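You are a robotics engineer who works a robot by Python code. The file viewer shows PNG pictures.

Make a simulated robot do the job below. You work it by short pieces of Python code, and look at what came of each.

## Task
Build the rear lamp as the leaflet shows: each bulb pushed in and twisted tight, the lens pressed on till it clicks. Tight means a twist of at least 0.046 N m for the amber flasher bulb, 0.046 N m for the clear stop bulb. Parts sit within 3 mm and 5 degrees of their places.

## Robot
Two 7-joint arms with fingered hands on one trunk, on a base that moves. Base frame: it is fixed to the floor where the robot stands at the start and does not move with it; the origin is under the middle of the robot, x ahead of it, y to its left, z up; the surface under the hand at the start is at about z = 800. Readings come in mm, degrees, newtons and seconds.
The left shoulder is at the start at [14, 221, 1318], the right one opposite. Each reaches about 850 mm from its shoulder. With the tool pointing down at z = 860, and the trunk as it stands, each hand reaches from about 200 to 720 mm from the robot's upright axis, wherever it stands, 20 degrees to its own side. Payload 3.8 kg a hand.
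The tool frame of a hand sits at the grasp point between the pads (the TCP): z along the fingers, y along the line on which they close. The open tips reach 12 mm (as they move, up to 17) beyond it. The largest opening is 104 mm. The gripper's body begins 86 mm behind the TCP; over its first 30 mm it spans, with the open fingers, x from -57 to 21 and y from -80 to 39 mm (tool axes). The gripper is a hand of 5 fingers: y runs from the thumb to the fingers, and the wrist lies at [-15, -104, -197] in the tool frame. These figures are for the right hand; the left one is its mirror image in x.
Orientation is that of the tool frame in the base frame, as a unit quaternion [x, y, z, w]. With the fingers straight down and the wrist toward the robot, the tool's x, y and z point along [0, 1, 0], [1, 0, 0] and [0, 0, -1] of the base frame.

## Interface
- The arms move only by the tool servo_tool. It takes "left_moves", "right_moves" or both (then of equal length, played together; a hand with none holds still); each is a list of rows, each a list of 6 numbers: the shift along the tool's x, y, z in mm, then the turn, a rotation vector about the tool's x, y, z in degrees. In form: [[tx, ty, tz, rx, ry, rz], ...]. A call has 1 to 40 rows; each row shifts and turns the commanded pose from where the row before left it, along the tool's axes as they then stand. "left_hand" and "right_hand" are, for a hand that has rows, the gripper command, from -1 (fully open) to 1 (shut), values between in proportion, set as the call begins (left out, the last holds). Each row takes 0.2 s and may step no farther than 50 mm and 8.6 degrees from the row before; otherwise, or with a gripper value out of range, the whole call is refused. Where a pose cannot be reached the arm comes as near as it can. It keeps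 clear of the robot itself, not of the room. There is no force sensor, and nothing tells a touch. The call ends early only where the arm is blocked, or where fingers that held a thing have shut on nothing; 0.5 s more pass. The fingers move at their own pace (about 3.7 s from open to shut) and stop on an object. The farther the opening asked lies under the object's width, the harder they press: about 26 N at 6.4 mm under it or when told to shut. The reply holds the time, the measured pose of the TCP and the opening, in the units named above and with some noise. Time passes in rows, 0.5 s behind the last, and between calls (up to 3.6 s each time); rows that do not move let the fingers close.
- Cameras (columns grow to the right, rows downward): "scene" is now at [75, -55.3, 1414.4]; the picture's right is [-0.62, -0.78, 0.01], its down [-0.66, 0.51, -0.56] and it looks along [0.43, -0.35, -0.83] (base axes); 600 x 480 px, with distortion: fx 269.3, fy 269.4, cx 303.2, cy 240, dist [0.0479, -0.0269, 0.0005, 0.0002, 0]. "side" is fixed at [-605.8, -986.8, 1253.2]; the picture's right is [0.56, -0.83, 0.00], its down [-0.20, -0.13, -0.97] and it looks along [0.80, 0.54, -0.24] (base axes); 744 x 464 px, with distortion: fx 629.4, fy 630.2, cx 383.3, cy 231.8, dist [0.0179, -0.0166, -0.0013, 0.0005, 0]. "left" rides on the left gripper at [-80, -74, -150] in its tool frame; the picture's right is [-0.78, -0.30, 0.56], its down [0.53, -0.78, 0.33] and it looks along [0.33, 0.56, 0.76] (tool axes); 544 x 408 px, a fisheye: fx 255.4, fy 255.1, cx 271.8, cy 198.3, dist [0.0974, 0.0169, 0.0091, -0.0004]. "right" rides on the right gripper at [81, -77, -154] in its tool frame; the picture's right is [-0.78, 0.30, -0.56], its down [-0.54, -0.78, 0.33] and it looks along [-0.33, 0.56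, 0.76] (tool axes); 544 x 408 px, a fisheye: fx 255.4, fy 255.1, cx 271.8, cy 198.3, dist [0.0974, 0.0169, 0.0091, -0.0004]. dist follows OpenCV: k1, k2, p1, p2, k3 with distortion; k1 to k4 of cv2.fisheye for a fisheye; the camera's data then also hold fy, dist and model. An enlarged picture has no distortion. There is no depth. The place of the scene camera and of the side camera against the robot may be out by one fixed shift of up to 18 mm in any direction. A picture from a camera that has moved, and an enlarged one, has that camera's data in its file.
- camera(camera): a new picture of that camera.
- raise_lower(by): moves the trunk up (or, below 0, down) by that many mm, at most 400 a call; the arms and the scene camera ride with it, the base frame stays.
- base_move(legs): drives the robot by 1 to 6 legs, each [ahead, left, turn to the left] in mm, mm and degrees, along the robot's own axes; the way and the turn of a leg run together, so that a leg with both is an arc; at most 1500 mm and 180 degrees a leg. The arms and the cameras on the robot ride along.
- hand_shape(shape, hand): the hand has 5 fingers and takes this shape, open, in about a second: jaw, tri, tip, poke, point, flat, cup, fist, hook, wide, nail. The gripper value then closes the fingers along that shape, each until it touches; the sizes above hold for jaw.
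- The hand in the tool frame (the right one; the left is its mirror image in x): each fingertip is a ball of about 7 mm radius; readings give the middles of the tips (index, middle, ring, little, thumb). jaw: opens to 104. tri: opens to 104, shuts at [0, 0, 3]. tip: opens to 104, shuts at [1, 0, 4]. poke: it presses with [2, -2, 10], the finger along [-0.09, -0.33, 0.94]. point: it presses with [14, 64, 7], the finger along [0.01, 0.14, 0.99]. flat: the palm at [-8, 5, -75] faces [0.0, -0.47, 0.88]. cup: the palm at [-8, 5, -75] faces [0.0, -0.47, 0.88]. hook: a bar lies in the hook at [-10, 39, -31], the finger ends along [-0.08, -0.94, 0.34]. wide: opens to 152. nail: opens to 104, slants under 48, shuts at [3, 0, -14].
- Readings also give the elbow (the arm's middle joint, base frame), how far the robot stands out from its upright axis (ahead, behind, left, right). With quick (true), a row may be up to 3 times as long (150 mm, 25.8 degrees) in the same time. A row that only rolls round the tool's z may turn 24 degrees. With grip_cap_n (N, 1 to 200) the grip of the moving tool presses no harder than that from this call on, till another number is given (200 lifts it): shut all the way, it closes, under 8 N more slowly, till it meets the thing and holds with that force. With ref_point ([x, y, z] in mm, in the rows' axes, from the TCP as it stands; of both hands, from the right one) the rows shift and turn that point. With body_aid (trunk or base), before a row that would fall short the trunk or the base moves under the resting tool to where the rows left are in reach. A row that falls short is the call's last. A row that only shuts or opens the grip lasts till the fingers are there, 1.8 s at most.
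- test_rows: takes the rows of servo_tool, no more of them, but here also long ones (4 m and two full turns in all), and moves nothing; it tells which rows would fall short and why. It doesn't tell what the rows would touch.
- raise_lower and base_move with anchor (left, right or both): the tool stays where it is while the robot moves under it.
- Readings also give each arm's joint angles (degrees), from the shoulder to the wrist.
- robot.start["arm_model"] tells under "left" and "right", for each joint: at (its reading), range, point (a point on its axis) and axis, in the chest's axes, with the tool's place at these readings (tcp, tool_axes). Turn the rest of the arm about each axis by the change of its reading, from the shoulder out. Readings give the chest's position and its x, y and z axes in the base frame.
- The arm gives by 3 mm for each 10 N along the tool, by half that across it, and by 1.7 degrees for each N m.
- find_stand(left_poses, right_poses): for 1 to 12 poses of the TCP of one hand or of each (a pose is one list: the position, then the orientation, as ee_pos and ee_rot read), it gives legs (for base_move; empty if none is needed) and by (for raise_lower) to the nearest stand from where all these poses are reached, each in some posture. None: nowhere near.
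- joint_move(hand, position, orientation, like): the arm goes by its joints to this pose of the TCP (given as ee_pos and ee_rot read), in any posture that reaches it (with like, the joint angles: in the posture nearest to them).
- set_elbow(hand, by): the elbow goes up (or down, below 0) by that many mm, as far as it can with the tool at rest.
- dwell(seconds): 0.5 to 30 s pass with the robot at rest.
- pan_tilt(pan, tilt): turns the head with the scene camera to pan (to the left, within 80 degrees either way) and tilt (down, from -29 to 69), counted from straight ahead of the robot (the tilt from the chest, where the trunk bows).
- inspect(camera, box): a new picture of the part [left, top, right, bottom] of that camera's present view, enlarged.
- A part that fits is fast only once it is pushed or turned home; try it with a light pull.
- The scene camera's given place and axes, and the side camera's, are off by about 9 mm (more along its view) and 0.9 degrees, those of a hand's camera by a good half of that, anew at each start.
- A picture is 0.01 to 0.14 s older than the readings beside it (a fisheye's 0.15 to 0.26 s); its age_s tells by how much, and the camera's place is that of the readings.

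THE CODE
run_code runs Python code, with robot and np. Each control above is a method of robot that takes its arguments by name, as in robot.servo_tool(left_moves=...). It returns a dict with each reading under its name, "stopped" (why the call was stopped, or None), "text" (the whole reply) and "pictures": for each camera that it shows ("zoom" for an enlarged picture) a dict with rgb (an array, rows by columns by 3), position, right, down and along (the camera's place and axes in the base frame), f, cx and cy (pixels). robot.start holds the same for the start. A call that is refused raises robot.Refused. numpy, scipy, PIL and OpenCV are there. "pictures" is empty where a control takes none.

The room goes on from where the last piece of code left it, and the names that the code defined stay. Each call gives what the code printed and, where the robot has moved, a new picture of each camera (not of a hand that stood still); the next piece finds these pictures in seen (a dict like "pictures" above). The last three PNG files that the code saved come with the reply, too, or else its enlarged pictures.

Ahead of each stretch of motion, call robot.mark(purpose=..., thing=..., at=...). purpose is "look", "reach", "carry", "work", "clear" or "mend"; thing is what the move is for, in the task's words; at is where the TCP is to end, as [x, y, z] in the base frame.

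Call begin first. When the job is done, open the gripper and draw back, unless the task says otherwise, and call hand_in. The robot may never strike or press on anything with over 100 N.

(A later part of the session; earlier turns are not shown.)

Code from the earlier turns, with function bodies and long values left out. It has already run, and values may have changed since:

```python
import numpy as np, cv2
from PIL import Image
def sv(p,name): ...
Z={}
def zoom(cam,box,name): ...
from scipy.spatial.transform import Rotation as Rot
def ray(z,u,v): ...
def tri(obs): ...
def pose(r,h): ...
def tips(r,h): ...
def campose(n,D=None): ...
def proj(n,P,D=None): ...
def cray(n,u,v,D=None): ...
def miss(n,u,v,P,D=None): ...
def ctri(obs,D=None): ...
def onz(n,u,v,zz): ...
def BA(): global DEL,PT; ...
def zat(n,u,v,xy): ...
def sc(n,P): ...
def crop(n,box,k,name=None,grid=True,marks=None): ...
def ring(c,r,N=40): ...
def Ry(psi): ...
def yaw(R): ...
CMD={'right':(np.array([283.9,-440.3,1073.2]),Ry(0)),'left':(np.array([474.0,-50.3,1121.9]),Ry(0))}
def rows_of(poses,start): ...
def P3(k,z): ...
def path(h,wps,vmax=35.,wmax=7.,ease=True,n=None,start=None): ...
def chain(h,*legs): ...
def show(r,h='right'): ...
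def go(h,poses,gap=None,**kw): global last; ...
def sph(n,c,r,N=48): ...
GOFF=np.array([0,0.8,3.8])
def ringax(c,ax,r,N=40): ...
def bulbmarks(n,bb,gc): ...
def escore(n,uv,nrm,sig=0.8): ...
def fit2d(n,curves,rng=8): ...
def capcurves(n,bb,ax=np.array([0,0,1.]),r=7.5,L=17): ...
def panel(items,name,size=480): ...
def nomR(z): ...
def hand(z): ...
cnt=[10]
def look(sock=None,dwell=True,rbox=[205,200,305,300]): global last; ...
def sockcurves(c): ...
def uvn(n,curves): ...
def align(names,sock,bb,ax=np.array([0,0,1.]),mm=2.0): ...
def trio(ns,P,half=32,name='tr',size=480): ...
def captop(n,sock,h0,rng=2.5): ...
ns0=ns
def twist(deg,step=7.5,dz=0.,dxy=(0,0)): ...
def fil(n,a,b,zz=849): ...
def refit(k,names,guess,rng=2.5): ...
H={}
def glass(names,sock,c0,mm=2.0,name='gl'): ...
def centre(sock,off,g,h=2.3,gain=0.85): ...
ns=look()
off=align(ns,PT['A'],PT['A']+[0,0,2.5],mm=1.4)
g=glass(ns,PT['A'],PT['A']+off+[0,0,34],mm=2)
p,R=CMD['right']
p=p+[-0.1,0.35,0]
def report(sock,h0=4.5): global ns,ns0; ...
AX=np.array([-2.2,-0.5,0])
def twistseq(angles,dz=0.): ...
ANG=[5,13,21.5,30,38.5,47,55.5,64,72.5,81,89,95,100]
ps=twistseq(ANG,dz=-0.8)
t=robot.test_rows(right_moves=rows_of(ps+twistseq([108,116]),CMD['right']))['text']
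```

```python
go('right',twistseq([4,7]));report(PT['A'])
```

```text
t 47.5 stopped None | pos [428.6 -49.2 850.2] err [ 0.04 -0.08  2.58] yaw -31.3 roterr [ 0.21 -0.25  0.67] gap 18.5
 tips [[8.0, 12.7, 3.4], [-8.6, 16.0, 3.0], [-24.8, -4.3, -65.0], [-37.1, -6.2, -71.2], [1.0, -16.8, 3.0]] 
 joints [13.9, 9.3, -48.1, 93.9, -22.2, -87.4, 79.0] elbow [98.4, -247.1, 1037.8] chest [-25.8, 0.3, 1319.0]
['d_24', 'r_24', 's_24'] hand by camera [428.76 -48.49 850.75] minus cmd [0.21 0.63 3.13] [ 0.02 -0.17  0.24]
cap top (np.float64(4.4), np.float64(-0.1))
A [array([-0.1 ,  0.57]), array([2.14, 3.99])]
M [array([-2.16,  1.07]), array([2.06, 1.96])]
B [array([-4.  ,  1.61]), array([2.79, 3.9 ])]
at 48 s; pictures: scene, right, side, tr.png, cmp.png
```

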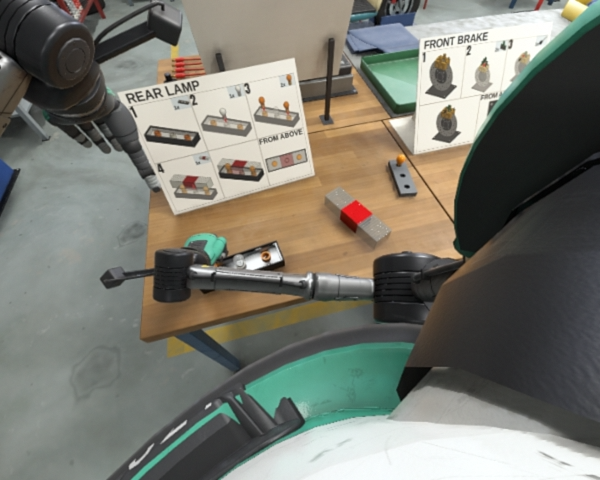

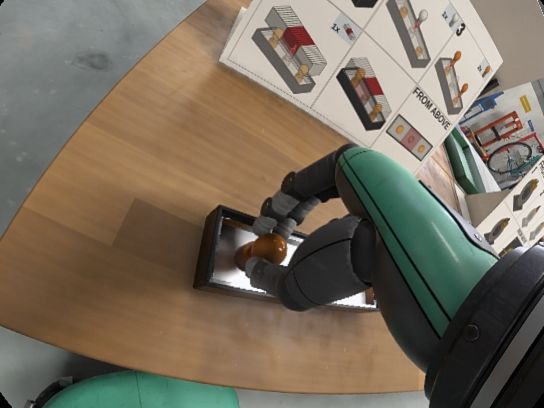

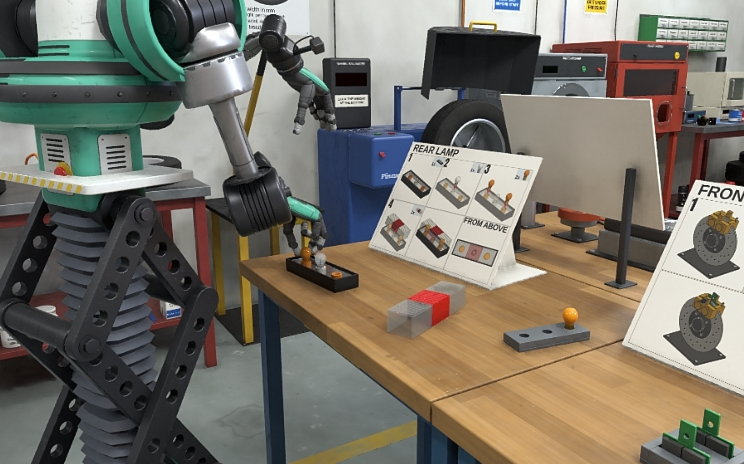

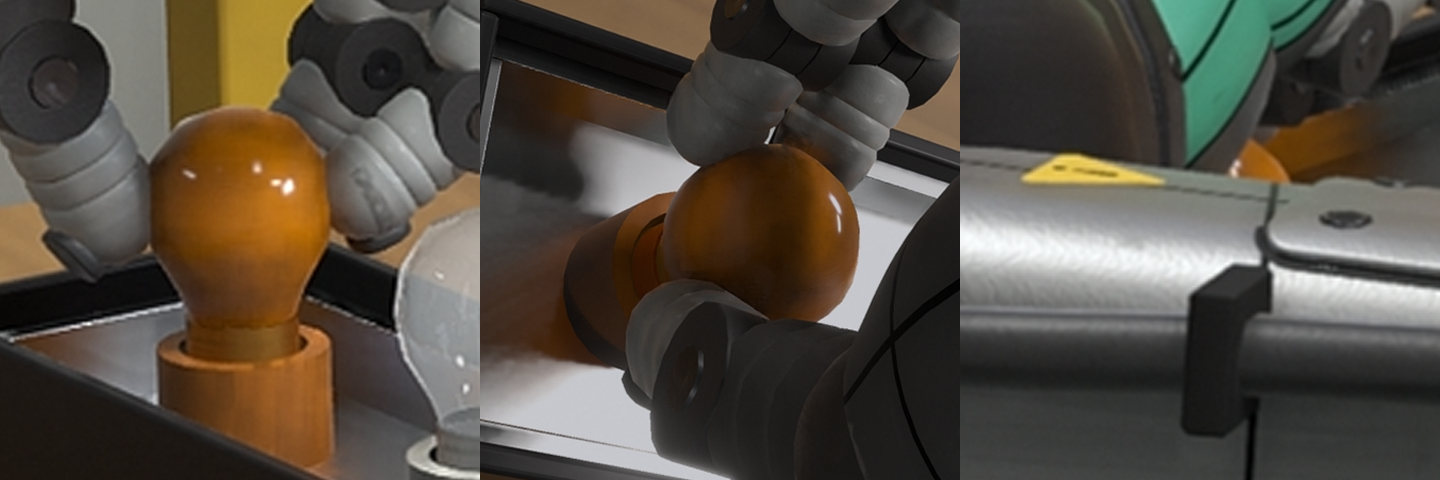

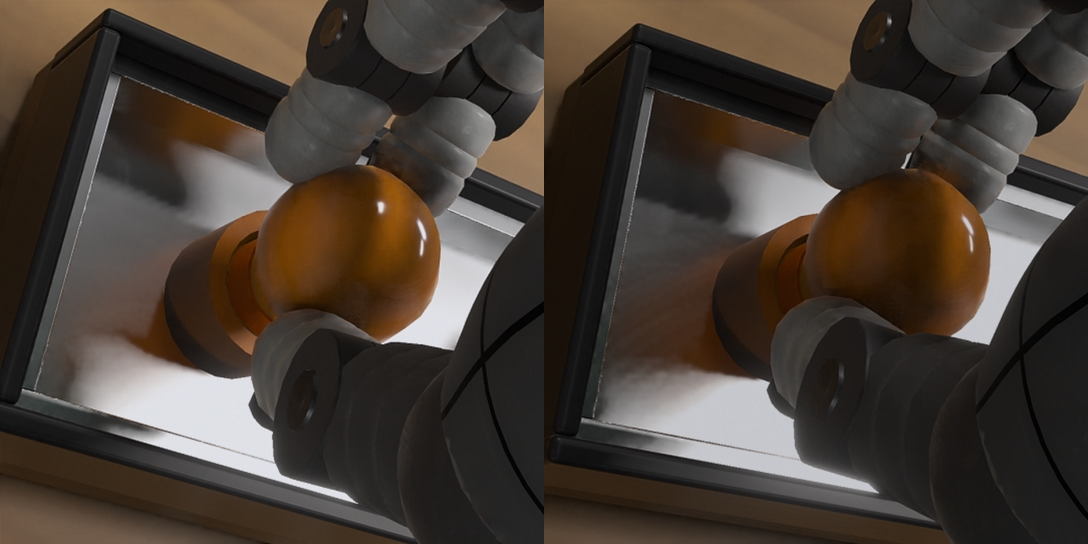

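```python
p,R=CMD['right']
robot.mark(purpose="clear",thing="amber flasher bulb",at=[float(a) for a in p+[0,0,35]])
go('right',[(p,R),(p+[0,0,1],R),(p+[0,0,3],R)],gap=42)
tg=PT['b2']+[-0.9,0.7,0.5]-Ry(-60).apply(GOFF)
ps=path('right',[(p+[0,0,32],R),(p+[-3,-55,52],Ry(-35)),([408,-450,912],Ry(-53)),(tg+[0,22,55],Ry(-59.5))],vmax=44,wmax=8,ease=False,start=(p+[0,0,14],R))
ps=[(p+[0,0,14],R)]+ps+[(tg+[0,4,42],Ry(-60)),(tg+[0,0,26],Ry(-60)),(tg+[0,0,13],Ry(-60)),(tg+[0,0,4],Ry(-60)),(tg,Ry(-60))]
ps.insert(1,(p+[0,0,32],R))
for q,Q in ps[:5]: print(q)
t=robot.test_rows(right_moves=rows_of(ps,CMD['right']))['text'];print(len(ps),t)
if t.startswith('every row'):
    robot.mark(purpose="reach",thing="second amber flasher bulb",at=[float(a) for a in tg])
    go('right',ps)
    zoom("side",[502,285,626,362],'d_g3')
    zoom("right",[215,180,315,280],'r_g3')
    zoom("scene",[190,215,290,295],'s_h3')
    zoom("side",[262,225,386,302],'d_h3')
    zoom("left",[350,220,495,345],'l_h3')
    panel([('d_g3',proj('d_g3',PT['b2']),150,[]),('r_g3',np.array([272,300.]),240,[])],'gr',560)
```

```text
t 50.0 stopped None | pos [427.6 -49.7 850.8] err [-0.96 -0.58  0.18] yaw -32.0 roterr [-0.11  0.09 -0.  ] gap 41.5
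 tips [[9.3, 27.9, 3.7], [-8.0, 27.7, 3.9], [-25.4, -6.3, -54.6], [-36.8, -8.4, -62.1], [-0.5, -29.1, 3.6]] 
 joints [14.0, 9.0, -48.0, 93.8, -22.5, -88.3, 79.1] elbow [101.5, -242.6, 1038.8] chest [-25.6, 0.1, 1318.9]
[428.56 -49.12 861.62]
[428.56 -49.12 879.62]
[427.55 -67.32 892.41]
[ 425.36 -107.86  899.93]
[ 423.12 -149.05  903.01]
22 every row is in reach
right fingertips at the last pose, as now bent (base frame): [[424.0, -687.0, 841.0], [409.0, -695.0, 841.0], [377.0, -674.0, 900.0], [366.0, -679.0, 907.0], [387.0, -642.0, 842.0]]
t 54.7 stopped None | pos [ 401.1 -667.8  844.4] err [-1.2  -1.43  0.4 ] yaw -59.9 roterr [0.   0.   0.13] gap 41.5
 tips [[9.3, 27.9, 3.7], [-8.0, 27.7, 3.9], [-25.4, -6.3, -54.6], [-36.8, -8.4, -62.1], [-0.5, -29.1, 3.6]] 
 joints [3.6, 48.4, 4.0, 63.4, 21.2, -50.7, 49.9] elbow [55.0, -441.1, 1129.1] chest [-25.6, -0.1, 1319.0]
d_g3 6.01 times; it has an f, cx and cy of its own (462, 744, 3)
r_g3 5.26 times; it has an f, cx and cy of its own (544, 544, 3)
s_h3 6.00 times; it has an f, cx and cy of its own (479, 600, 3)
d_h3 6.00 times; it has an f, cx and cy of its own (462, 744, 3)
l_h3 2.53 times; it has an f, cx and cy of its own (544, 544, 3)
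at 55 s; pictures: scene, right, side, d_h3.png, l_h3.png, gr.png
```

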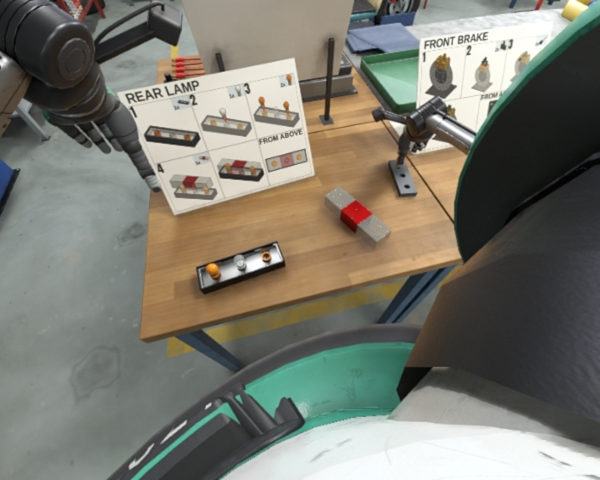

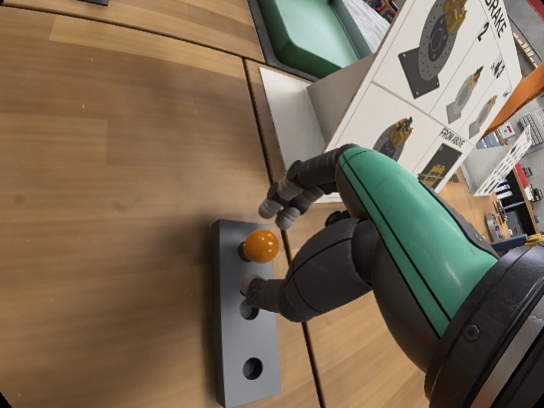

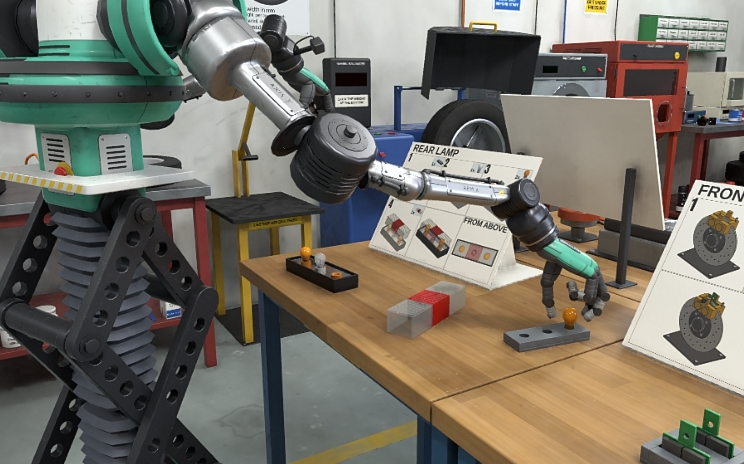

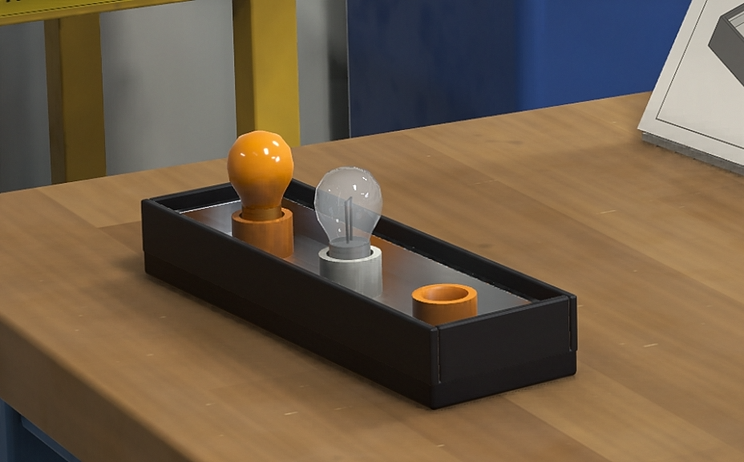

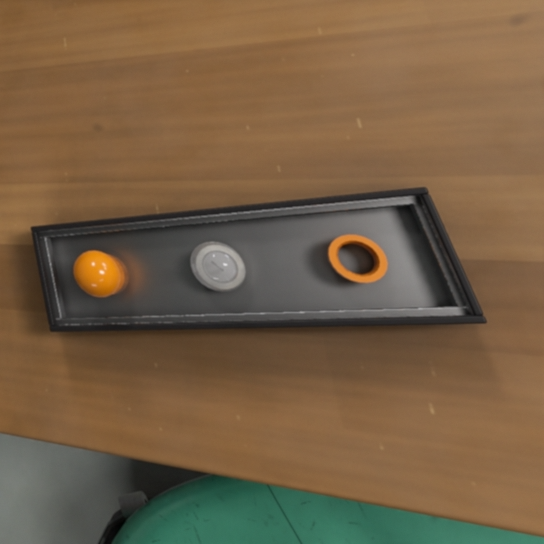

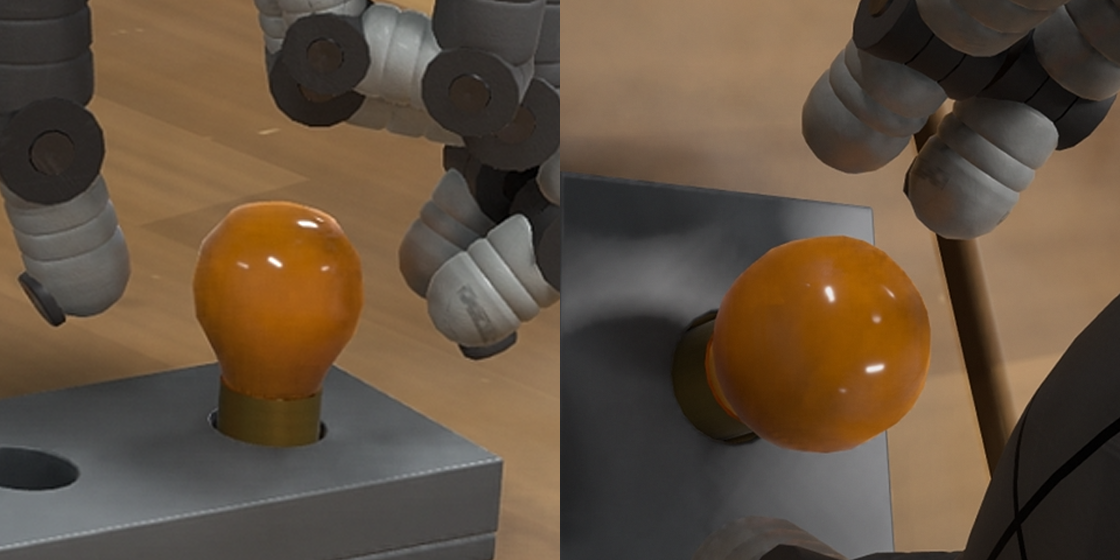

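```python
def intool(n,u,v,zt):
    q,Q=hand(n);o,d=cray(n,u,v);o=Q.inv().apply(o-q);d=Q.inv().apply(d);return o+d*(zt-o[2])/d[2]
print(intool('r_3',275,357,5),intool('r_g3',278,364,5),intool('r_g3',257,354,5))
p,R=CMD['right'];q=p+R.apply([1.5,-0.5,0])
go('right',[(q,R)]*8,gap=0,grip_cap_n=10)
H['B']=refit('B',['s_h3','d_h3','l_h3'],onz('l_h3',358,259,827.2));H['M']=refit('M',['s_h3','d_h3','l_h3'],onz('l_h3',218,266,827.2),1.5)
d=H['M']-H['B'];print(np.degrees(np.arctan2(d[1],d[0])),np.linalg.norm(d))
zoom("side",[502,285,626,362],'d_g4')
zoom("right",[215,180,315,280],'r_g4')
panel([('d_g4',proj('d_g4',PT['b2']),150,[]),('r_g4',np.array([272,300.]),240,[])],'gr',560)
```

```text
[-0.75  1.17  5.  ] [-1.54  0.51  5.  ] [1.95 0.17 5.  ]
t 56.8 stopped None | pos [ 402.6 -666.1  845.2] err [-0.75 -0.91  1.2 ] yaw -59.9 roterr [ 0.03 -0.11  0.13] gap 15.3
 tips [[8.9, 13.1, 4.2], [-9.0, 13.7, 4.1], [-25.0, -7.5, -62.7], [-35.4, -7.9, -66.7], [-0.1, -17.7, 2.7]] 
 joints [3.6, 48.4, 4.0, 63.6, 21.0, -50.8, 50.1] elbow [55.0, -441.1, 1129.1] chest [-25.8, 0.1, 1319.1]
B [ 389.07 -169.88  827.07] [0.1, 0.2, 0.1]
M [ 407.77 -110.8   827.12] [0.1, 0.4, 0.3]
72.44201950103898 61.971794636328845
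d_g4 6.01 times; it has an f, cx and cy of its own (462, 744, 3)
r_g4 5.26 times; it has an f, cx and cy of its own (544, 544, 3)
at 57 s; pictures: scene, right, side, d_g4.png, r_g4.png, gr.png
```

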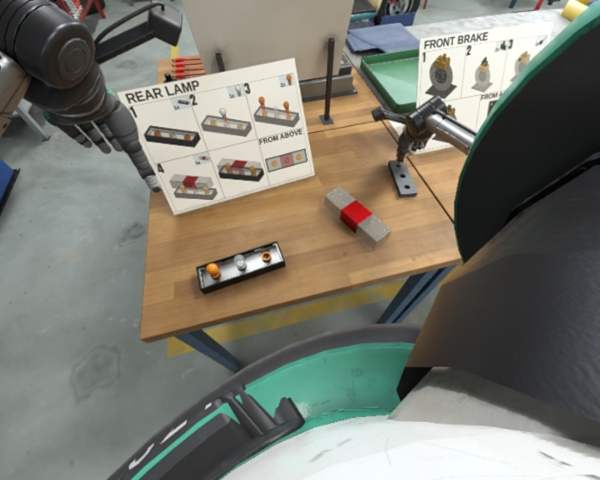

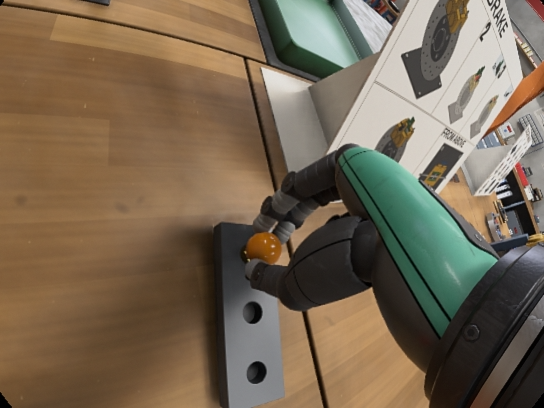

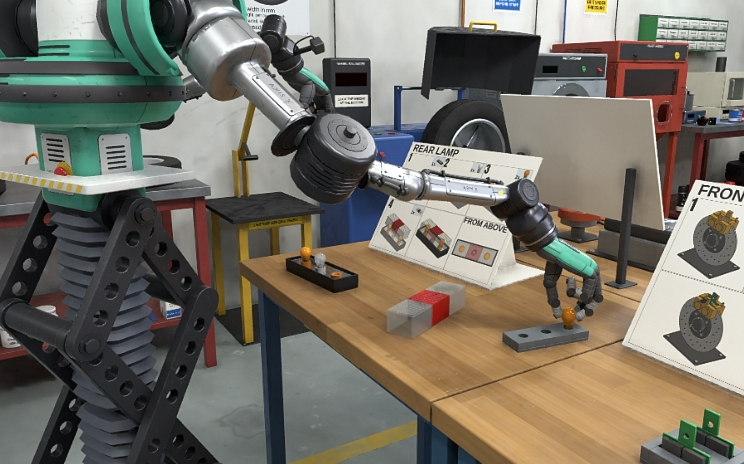

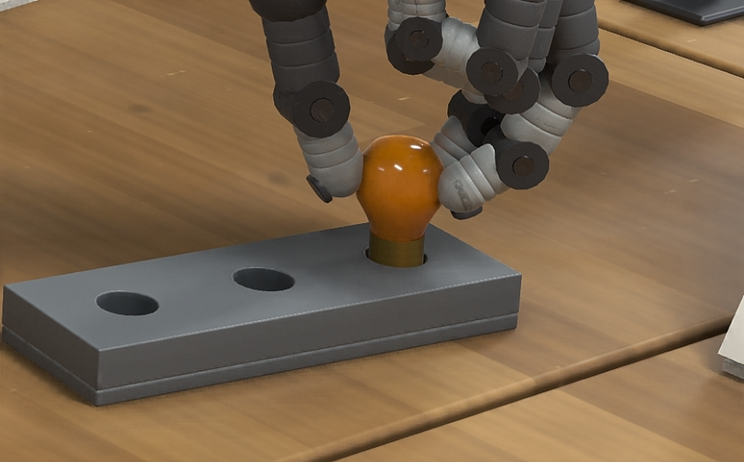

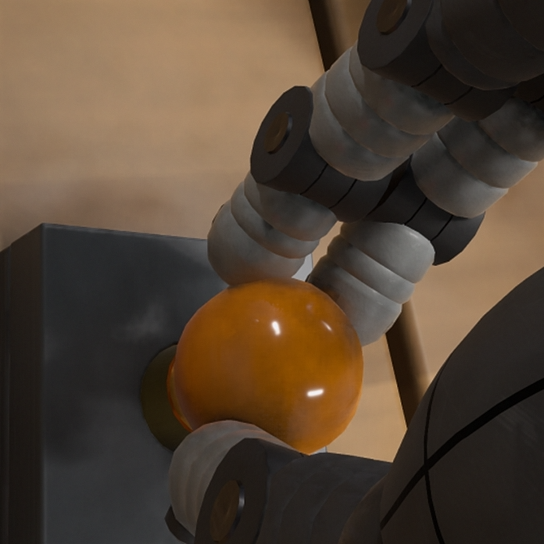

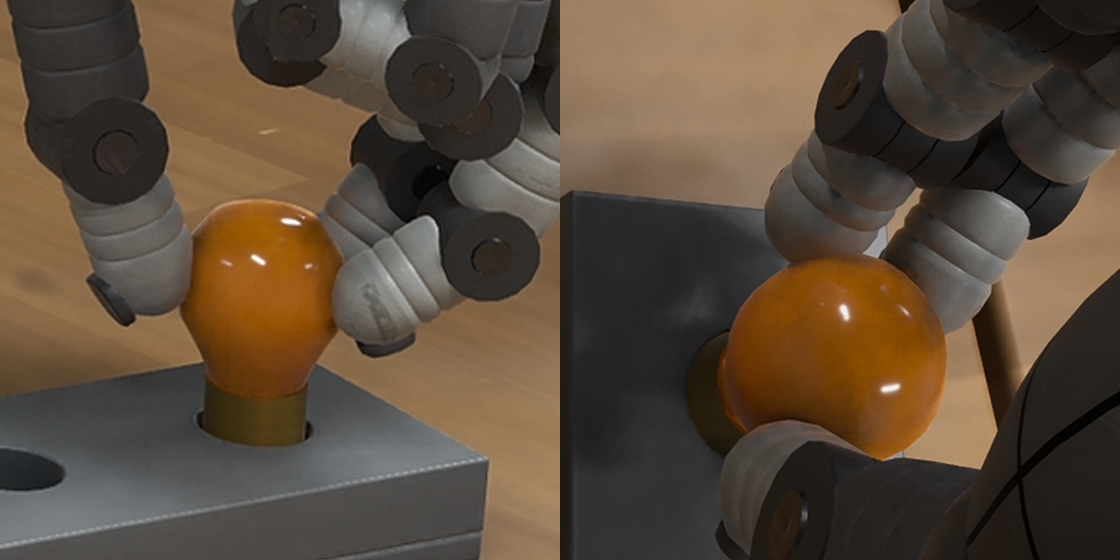

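```python
H['M'][2]=H['B'][2]=827.2;H['A']=2*H['M']-H['B'];PT.update(H)
psi=75
tg=PT['B']+[-1.8,-0.2,38.8+6.5]
robot.mark(purpose="carry",thing="second amber flasher bulb",at=[float(a) for a in tg+[0,0,-19]])
p=CMD['right'][0]
up=[(p+[0,0,dz],Ry(-60)) for dz in (4,12,26)]
mid=path('right',[(p+[0,18,60],Ry(-55)),([395,-420,918],Ry(8)),(tg+[0,-60,44],Ry(psi-13)),(tg+[0,-14,36],Ry(psi-3))],vmax=40,wmax=8,start=up[-1],ease=False)
ps=up+mid+[(tg+[0,-2,20],Ry(psi-.5)),(tg+[0,0,6],Ry(psi)),(tg,Ry(psi))]
seq=[(tg+[0,0,-24],Ry(a)) for a in (psi,40,0,-20,-40)]
t=robot.test_rows(right_moves=rows_of(ps+seq,CMD['right']))['text'];print(len(ps),t)
cnt[0]=30
if t.startswith('every row'):
    go('right',ps)
    ns=look()
    off=align(ns,PT['B'],PT['B']+[0,0,6.5],mm=2.4)
    off=align(ns,PT['B'],PT['B']+off,mm=1.2)
    g=glass(ns,PT['B'],PT['B']+off+[0,0,34],mm=2.6)
```

```text
23 every row is in reach
right fingertips at the last pose, as now bent (base frame): [[402.0, -173.0, 845.0], [392.0, -187.0, 844.0], [365.0, -186.0, 911.0], [357.0, -194.0, 916.0], [373.0, -160.0, 846.0]]
t 61.9 stopped None | pos [ 387.6 -170.5  872.2] err [ 0.33 -0.42 -0.3 ] yaw 74.7 roterr [-0.23  0.03 -0.29] gap 15.4
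 tips [[8.9, 13.1, 4.2], [-8.8, 13.8, 4.2], [-24.4, -4.1, -65.1], [-37.3, -6.0, -69.5], [-0.1, -17.7, 2.7]] 
 joints [13.2, 46.6, -33.2, 101.0, 74.2, -60.7, -52.8] elbow [84.4, -422.3, 1117.0] chest [-25.2, -0.5, 1317.3]
['d_31', 'r_31', 's_31'] hand by camera [ 389.33 -172.36  872.56] minus cmd [ 2.06 -2.28  0.06] [-0.14  0.07 -0.32]
d_31 socket shift mm [-0.27  0.17]
r_31 socket shift mm [0.54 2.05]
s_31 socket shift mm [-0.09  0.01]
foot rel. socket [ 0.  -1.4  6.5] search offset [ 0.  -1.4  0. ]
d_31 socket shift mm [-0.27  0.17]
r_31 socket shift mm [0.54 2.05]
s_31 socket shift mm [-0.09  0.01]
foot rel. socket [ 0.  -1.4  6.5] search offset [-0. -0. -0.]
glass rel. socket [ 0.6 -1.8 40.5] search offset [ 0.6 -0.4  0. ]
at 62 s; pictures: scene, right, side, al.png, gl.png
```

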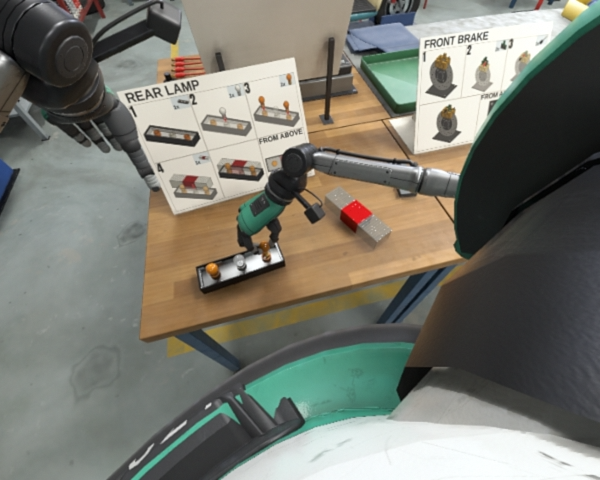

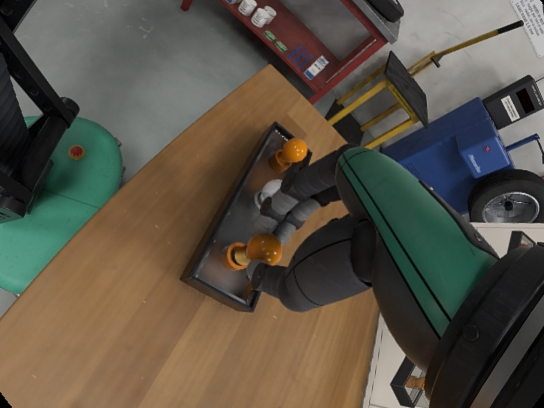

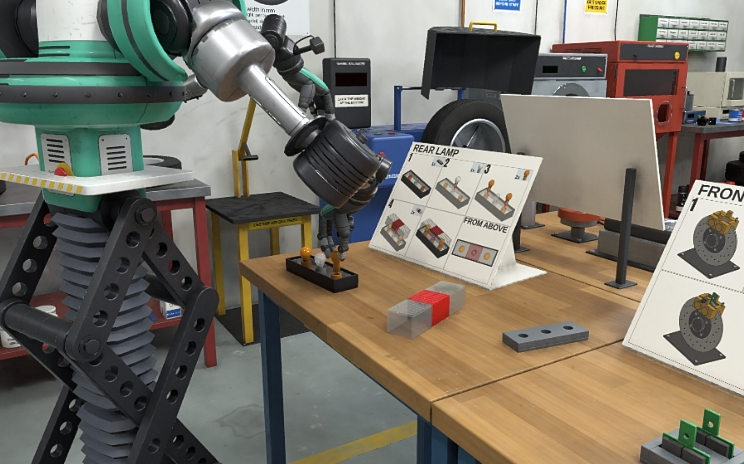

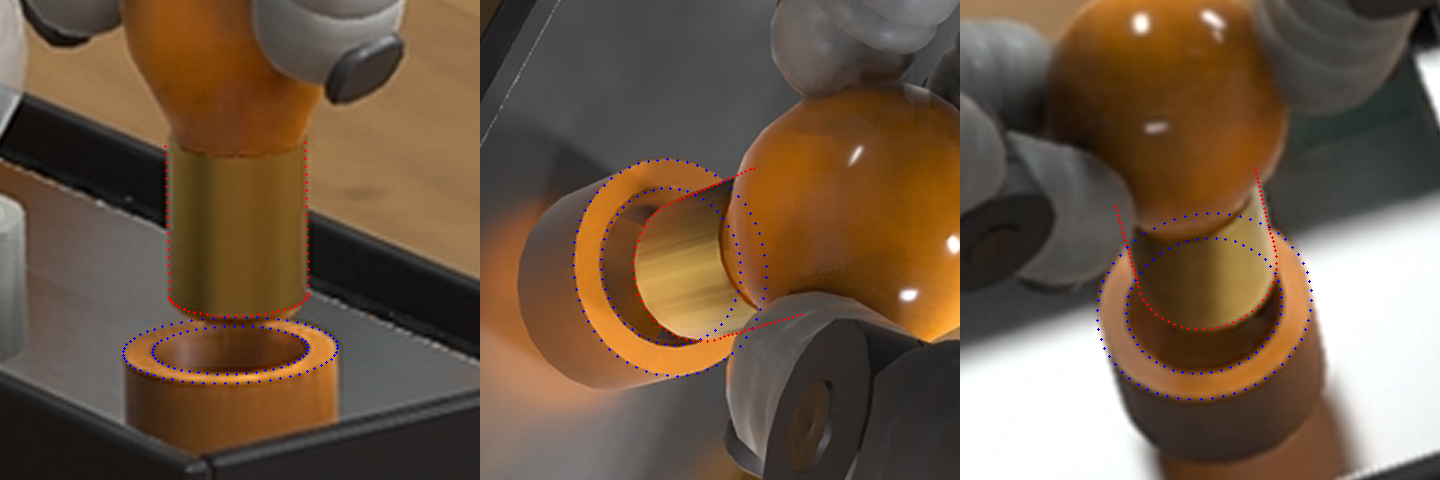

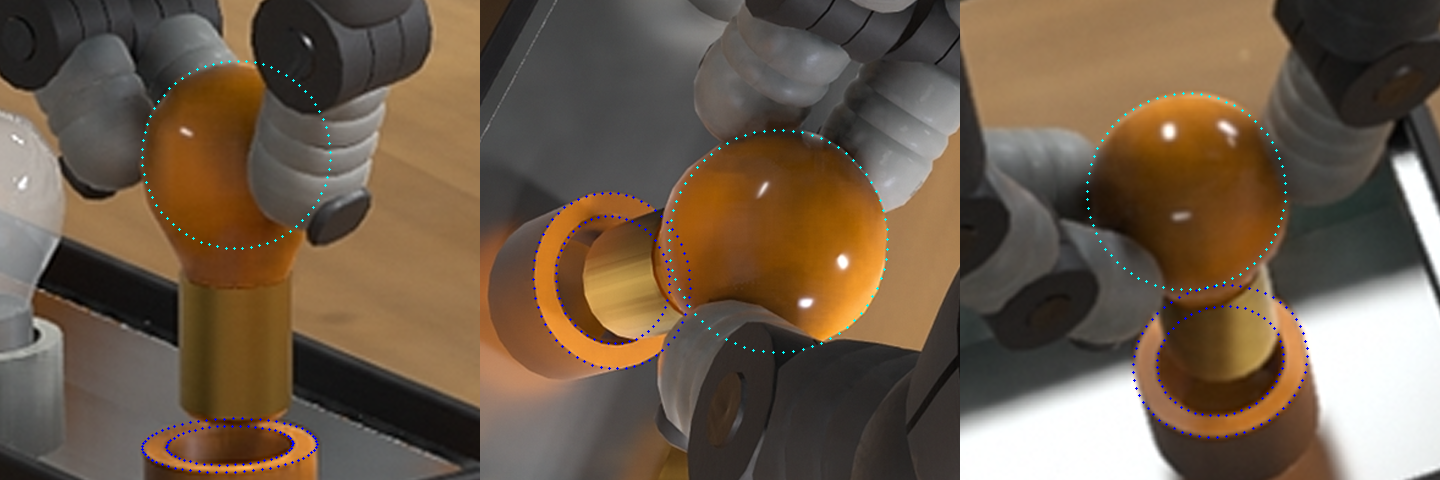

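```python
ps=centre(PT['B'],off,g,gain=0.6);p,R=ps[-1]
ps+=[(p+[0,0,-dz],R) for dz in (3,7.5,12,15.5,18,19.6)]
robot.mark(purpose="work",thing="second amber flasher bulb",at=[float(a) for a in ps[-1][0]])
go('right',ps);report(PT['B'],5.4)
```

```text
t 64.2 stopped None | pos [ 386.9 -169.1  852.6] err [ 0.04 -0.69  3.93] yaw 75.2 roterr [-0.01  0.08  0.18] gap 15.3
 tips [[8.9, 13.1, 4.2], [-8.8, 13.8, 4.2], [-24.4, -4.1, -65.1], [-37.3, -6.0, -69.5], [-0.1, -17.7, 2.7]] 
 joints [12.8, 45.1, -34.3, 98.3, 73.3, -59.0, -55.3] elbow [83.6, -416.2, 1107.7] chest [-26.4, 0.7, 1317.9]
['d_32', 'r_32', 's_32'] hand by camera [ 388.91 -170.61  853.05] minus cmd [ 2.05 -2.2   4.38] [-0.08  0.1   0.07]
cap top (np.float64(2.9), np.float64(0.0))
A [array([-0.01,  0.27]), array([ 0.57, -0.01])]
M [array([-0.05,  0.32]), array([0.65, 0.06])]
B [array([-0.19,  0.43]), array([0.94, 0.03])]
at 65 s; pictures: scene, right, side, tr.png, cmp.png
```

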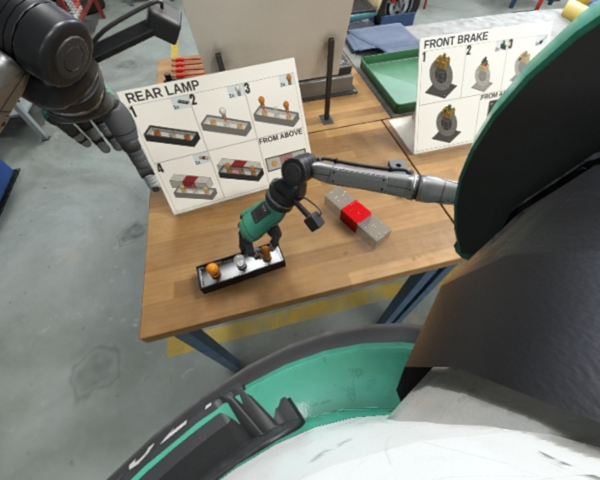

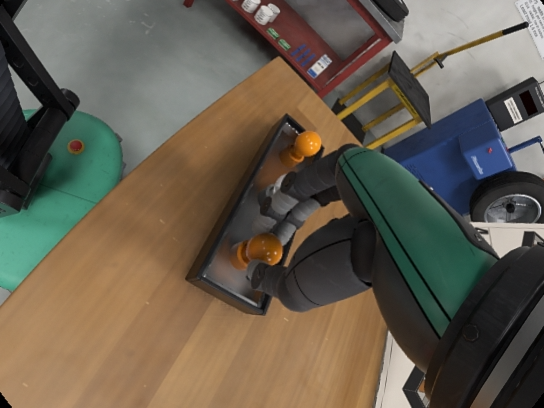

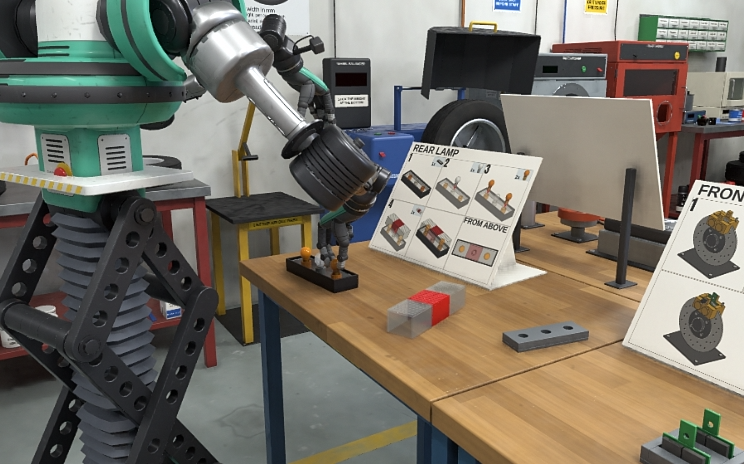

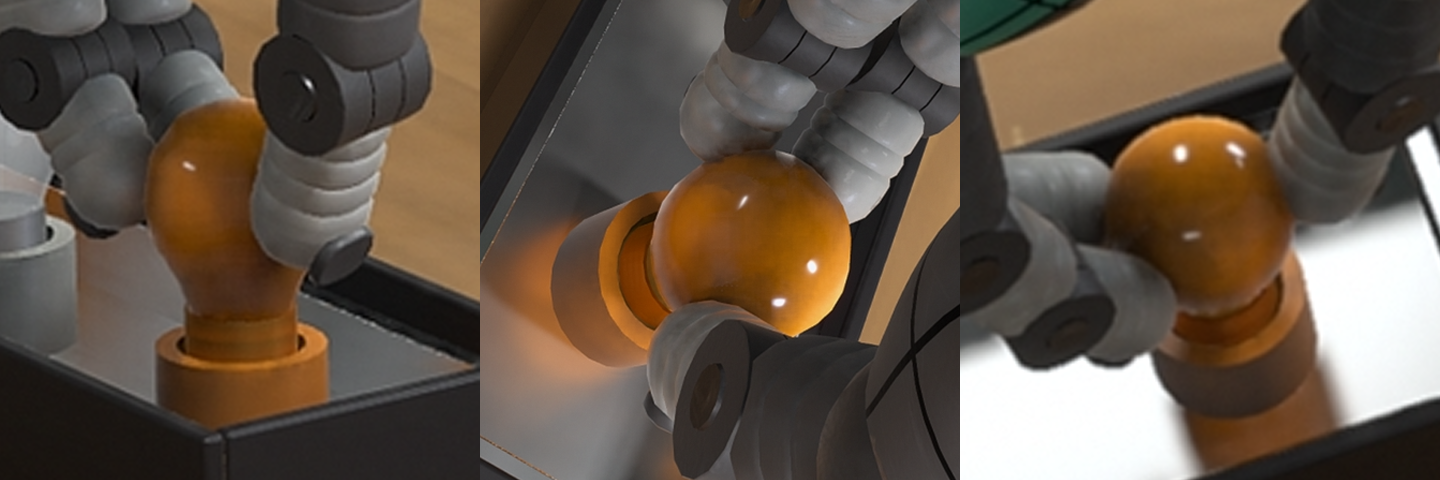

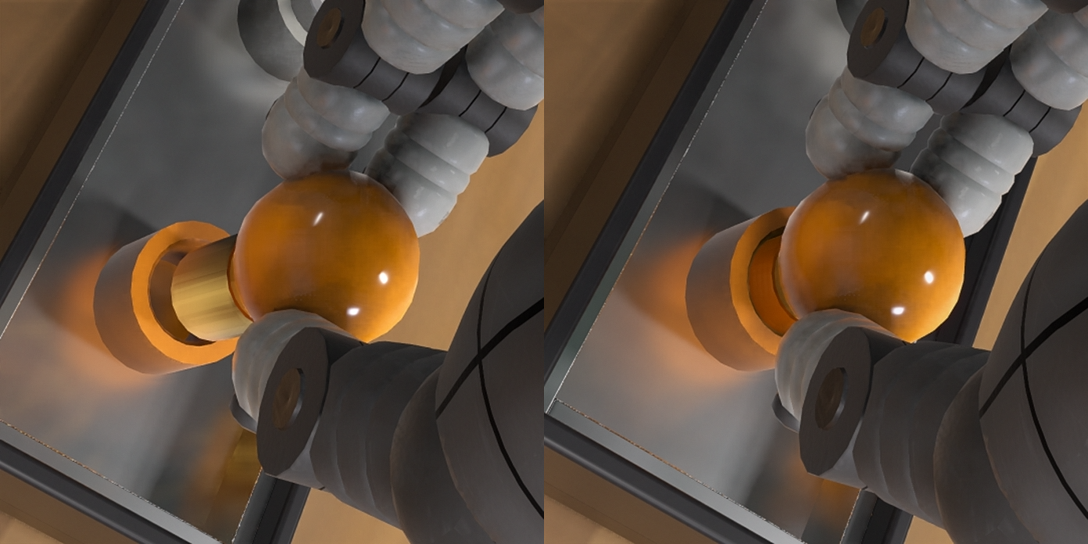

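```python
AX=np.array([-1.3,-1.2,0])
ps=twistseq(ANG,dz=-0.8)
t=robot.test_rows(right_moves=rows_of(ps+twistseq([108,116]),CMD['right']))['text'];print(t)
if t.startswith('every row'):
    go('right',ps);report(PT['B'])
```

```text
every row is in reach
right fingertips at the last pose, as now bent (base frame): [[405.0, -173.0, 845.0], [394.0, -187.0, 845.0], [371.0, -187.0, 914.0], [361.0, -194.0, 919.0], [376.0, -159.0, 846.0]]
t 67.8 stopped None | pos [ 390.1 -169.7  852.1] err [ 0.66 -0.47  4.23] yaw -24.7 roterr [ 0.31 -0.37  0.35] gap 15.3
 tips [[7.1, 12.4, 4.0], [-9.3, 15.0, 3.7], [-24.4, -4.1, -65.1], [-37.3, -6.0, -69.5], [-2.5, -17.8, 2.9]] 
 joints [-9.6, 12.0, -21.3, 112.6, -21.0, -74.4, 50.9] elbow [-13.0, -270.2, 1031.5] chest [-27.2, 1.6, 1317.9]
['d_33', 'r_33', 's_33'] hand by camera [ 390.18 -169.98  853.31] minus cmd [ 0.74 -0.75  5.44] [ 0.19 -0.3   0.28]
cap top (np.float64(2.5), np.float64(0.0))
A [array([0.18, 0.27]), array([ 0.58, -0.1 ])]
M [array([0.04, 0.32]), array([ 0.56, -0.04])]
B [array([-0.1 ,  0.43]), array([ 0.44, -3.6 ])]
at 68 s; pictures: scene, right, side, tr.png, cmp.png
```

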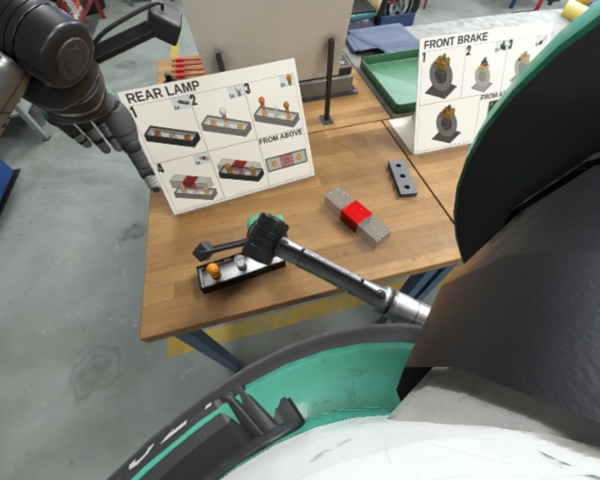

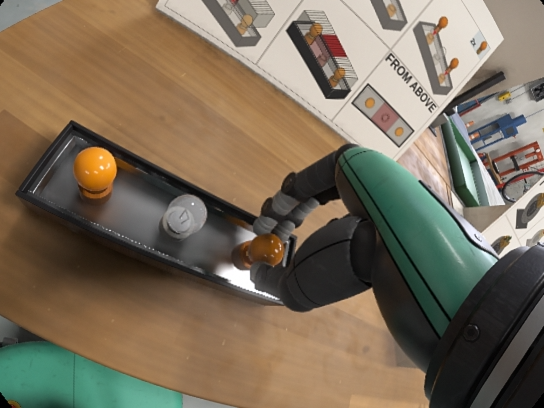

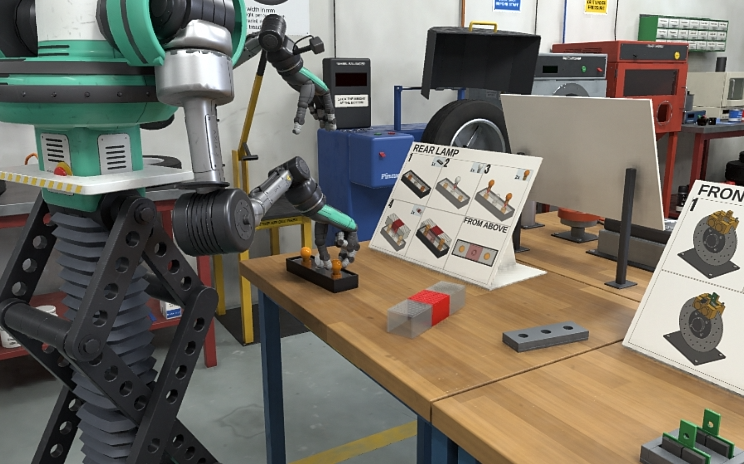

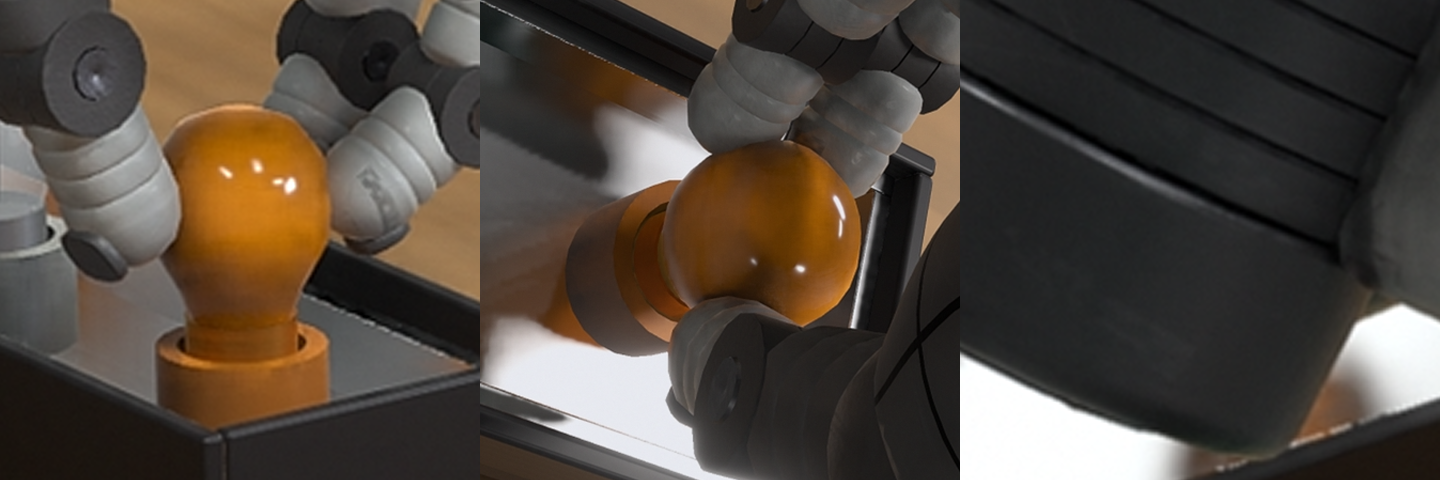

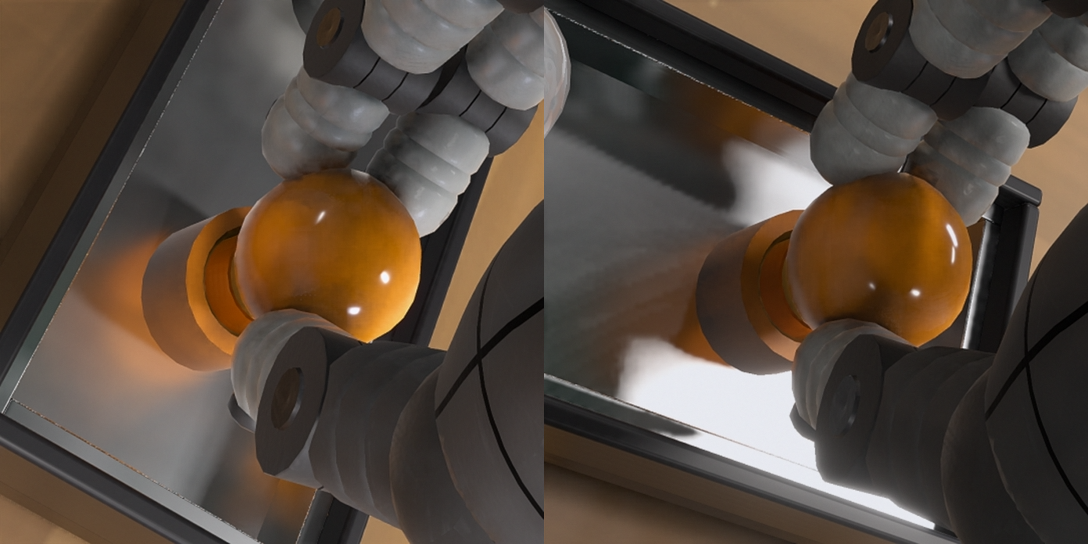

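```python
go('right',twistseq([4,8]));report(PT['B'])
```

```text
t 69.1 stopped None | pos [ 390.4 -170.2  851.6] err [ 0.88 -0.73  3.73] yaw -32.6 roterr [-0.01 -0.43  0.39] gap 16.6
 tips [[7.5, 12.1, 3.5], [-7.2, 15.3, 3.9], [-24.4, -4.1, -65.1], [-37.3, -6.0, -69.5], [0.5, -18.0, 3.3]] 
 joints [-7.6, 11.7, -23.9, 111.0, -24.9, -79.3, 59.8] elbow [1.0, -266.3, 1029.9] chest [-26.8, 1.3, 1317.9]
['d_34', 'r_34', 's_34'] hand by camera [ 390.39 -171.12  852.97] minus cmd [ 0.87 -1.66  5.1 ] [-0.14 -0.63  0.31]
cap top (np.float64(2.5), np.float64(0.0))
A [array([ 3.31, -0.58]), array([ 3.59, -0.11])]
M [array([ 2.98, -0.14]), array([ 0.16, -3.11])]
B [array([0.08, 0.52]), array([3.66, 1.04])]
at 70 s; pictures: scene, right, side, tr.png, cmp.png
```

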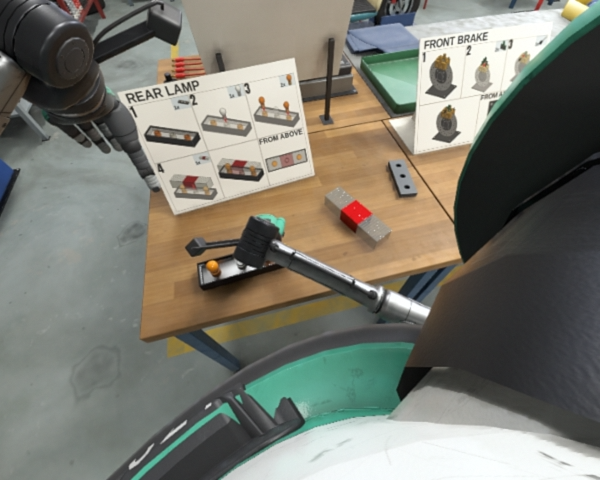

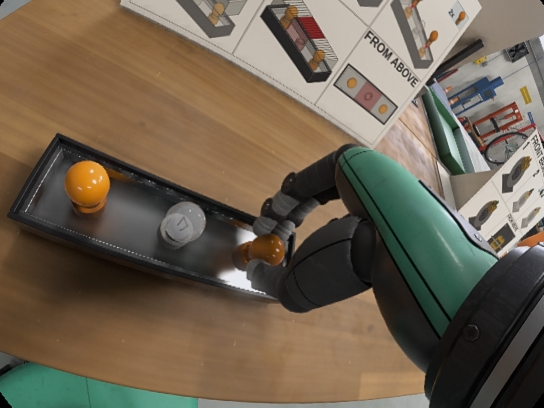

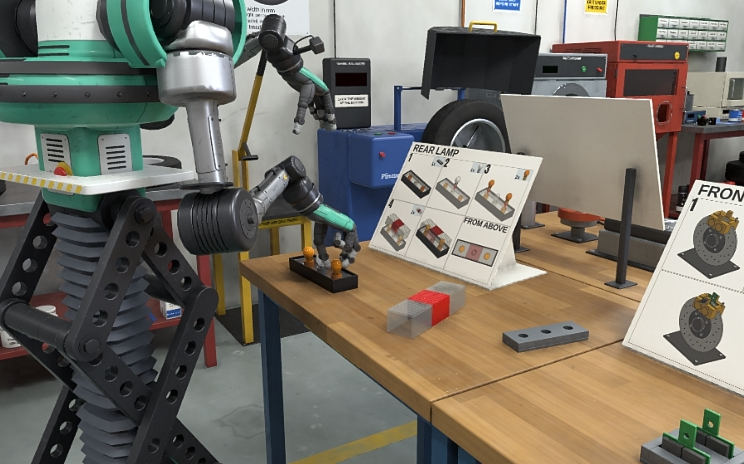

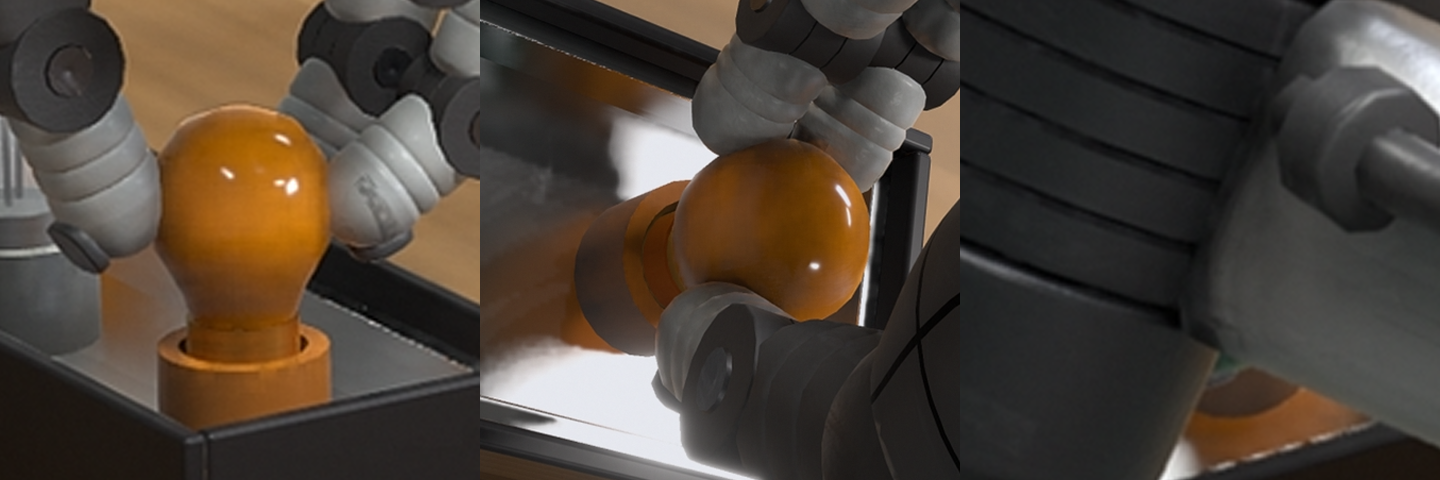

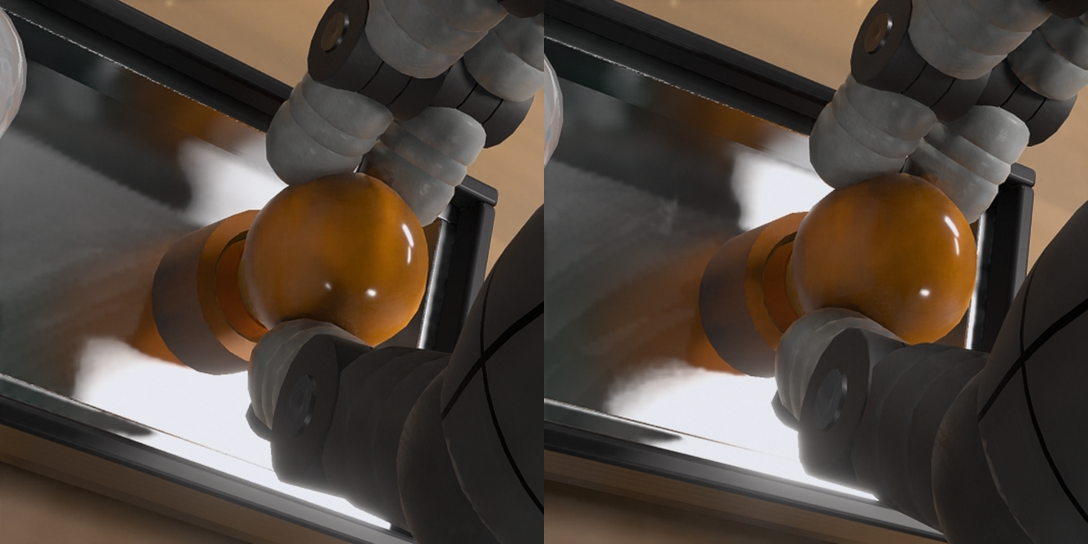

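```python
zoom("right",[0,120,130,250],'r_e1')
crop('r_22',[0,0,544,544],2)
crop('r_23',[0,0,544,544],2)
```

```text
r_e1 2.47 times; it has an f, cx and cy of its own (544, 544, 3)
at 70 s; pictures: r_e1.png, r_22_c.png, r_23_c.png
```

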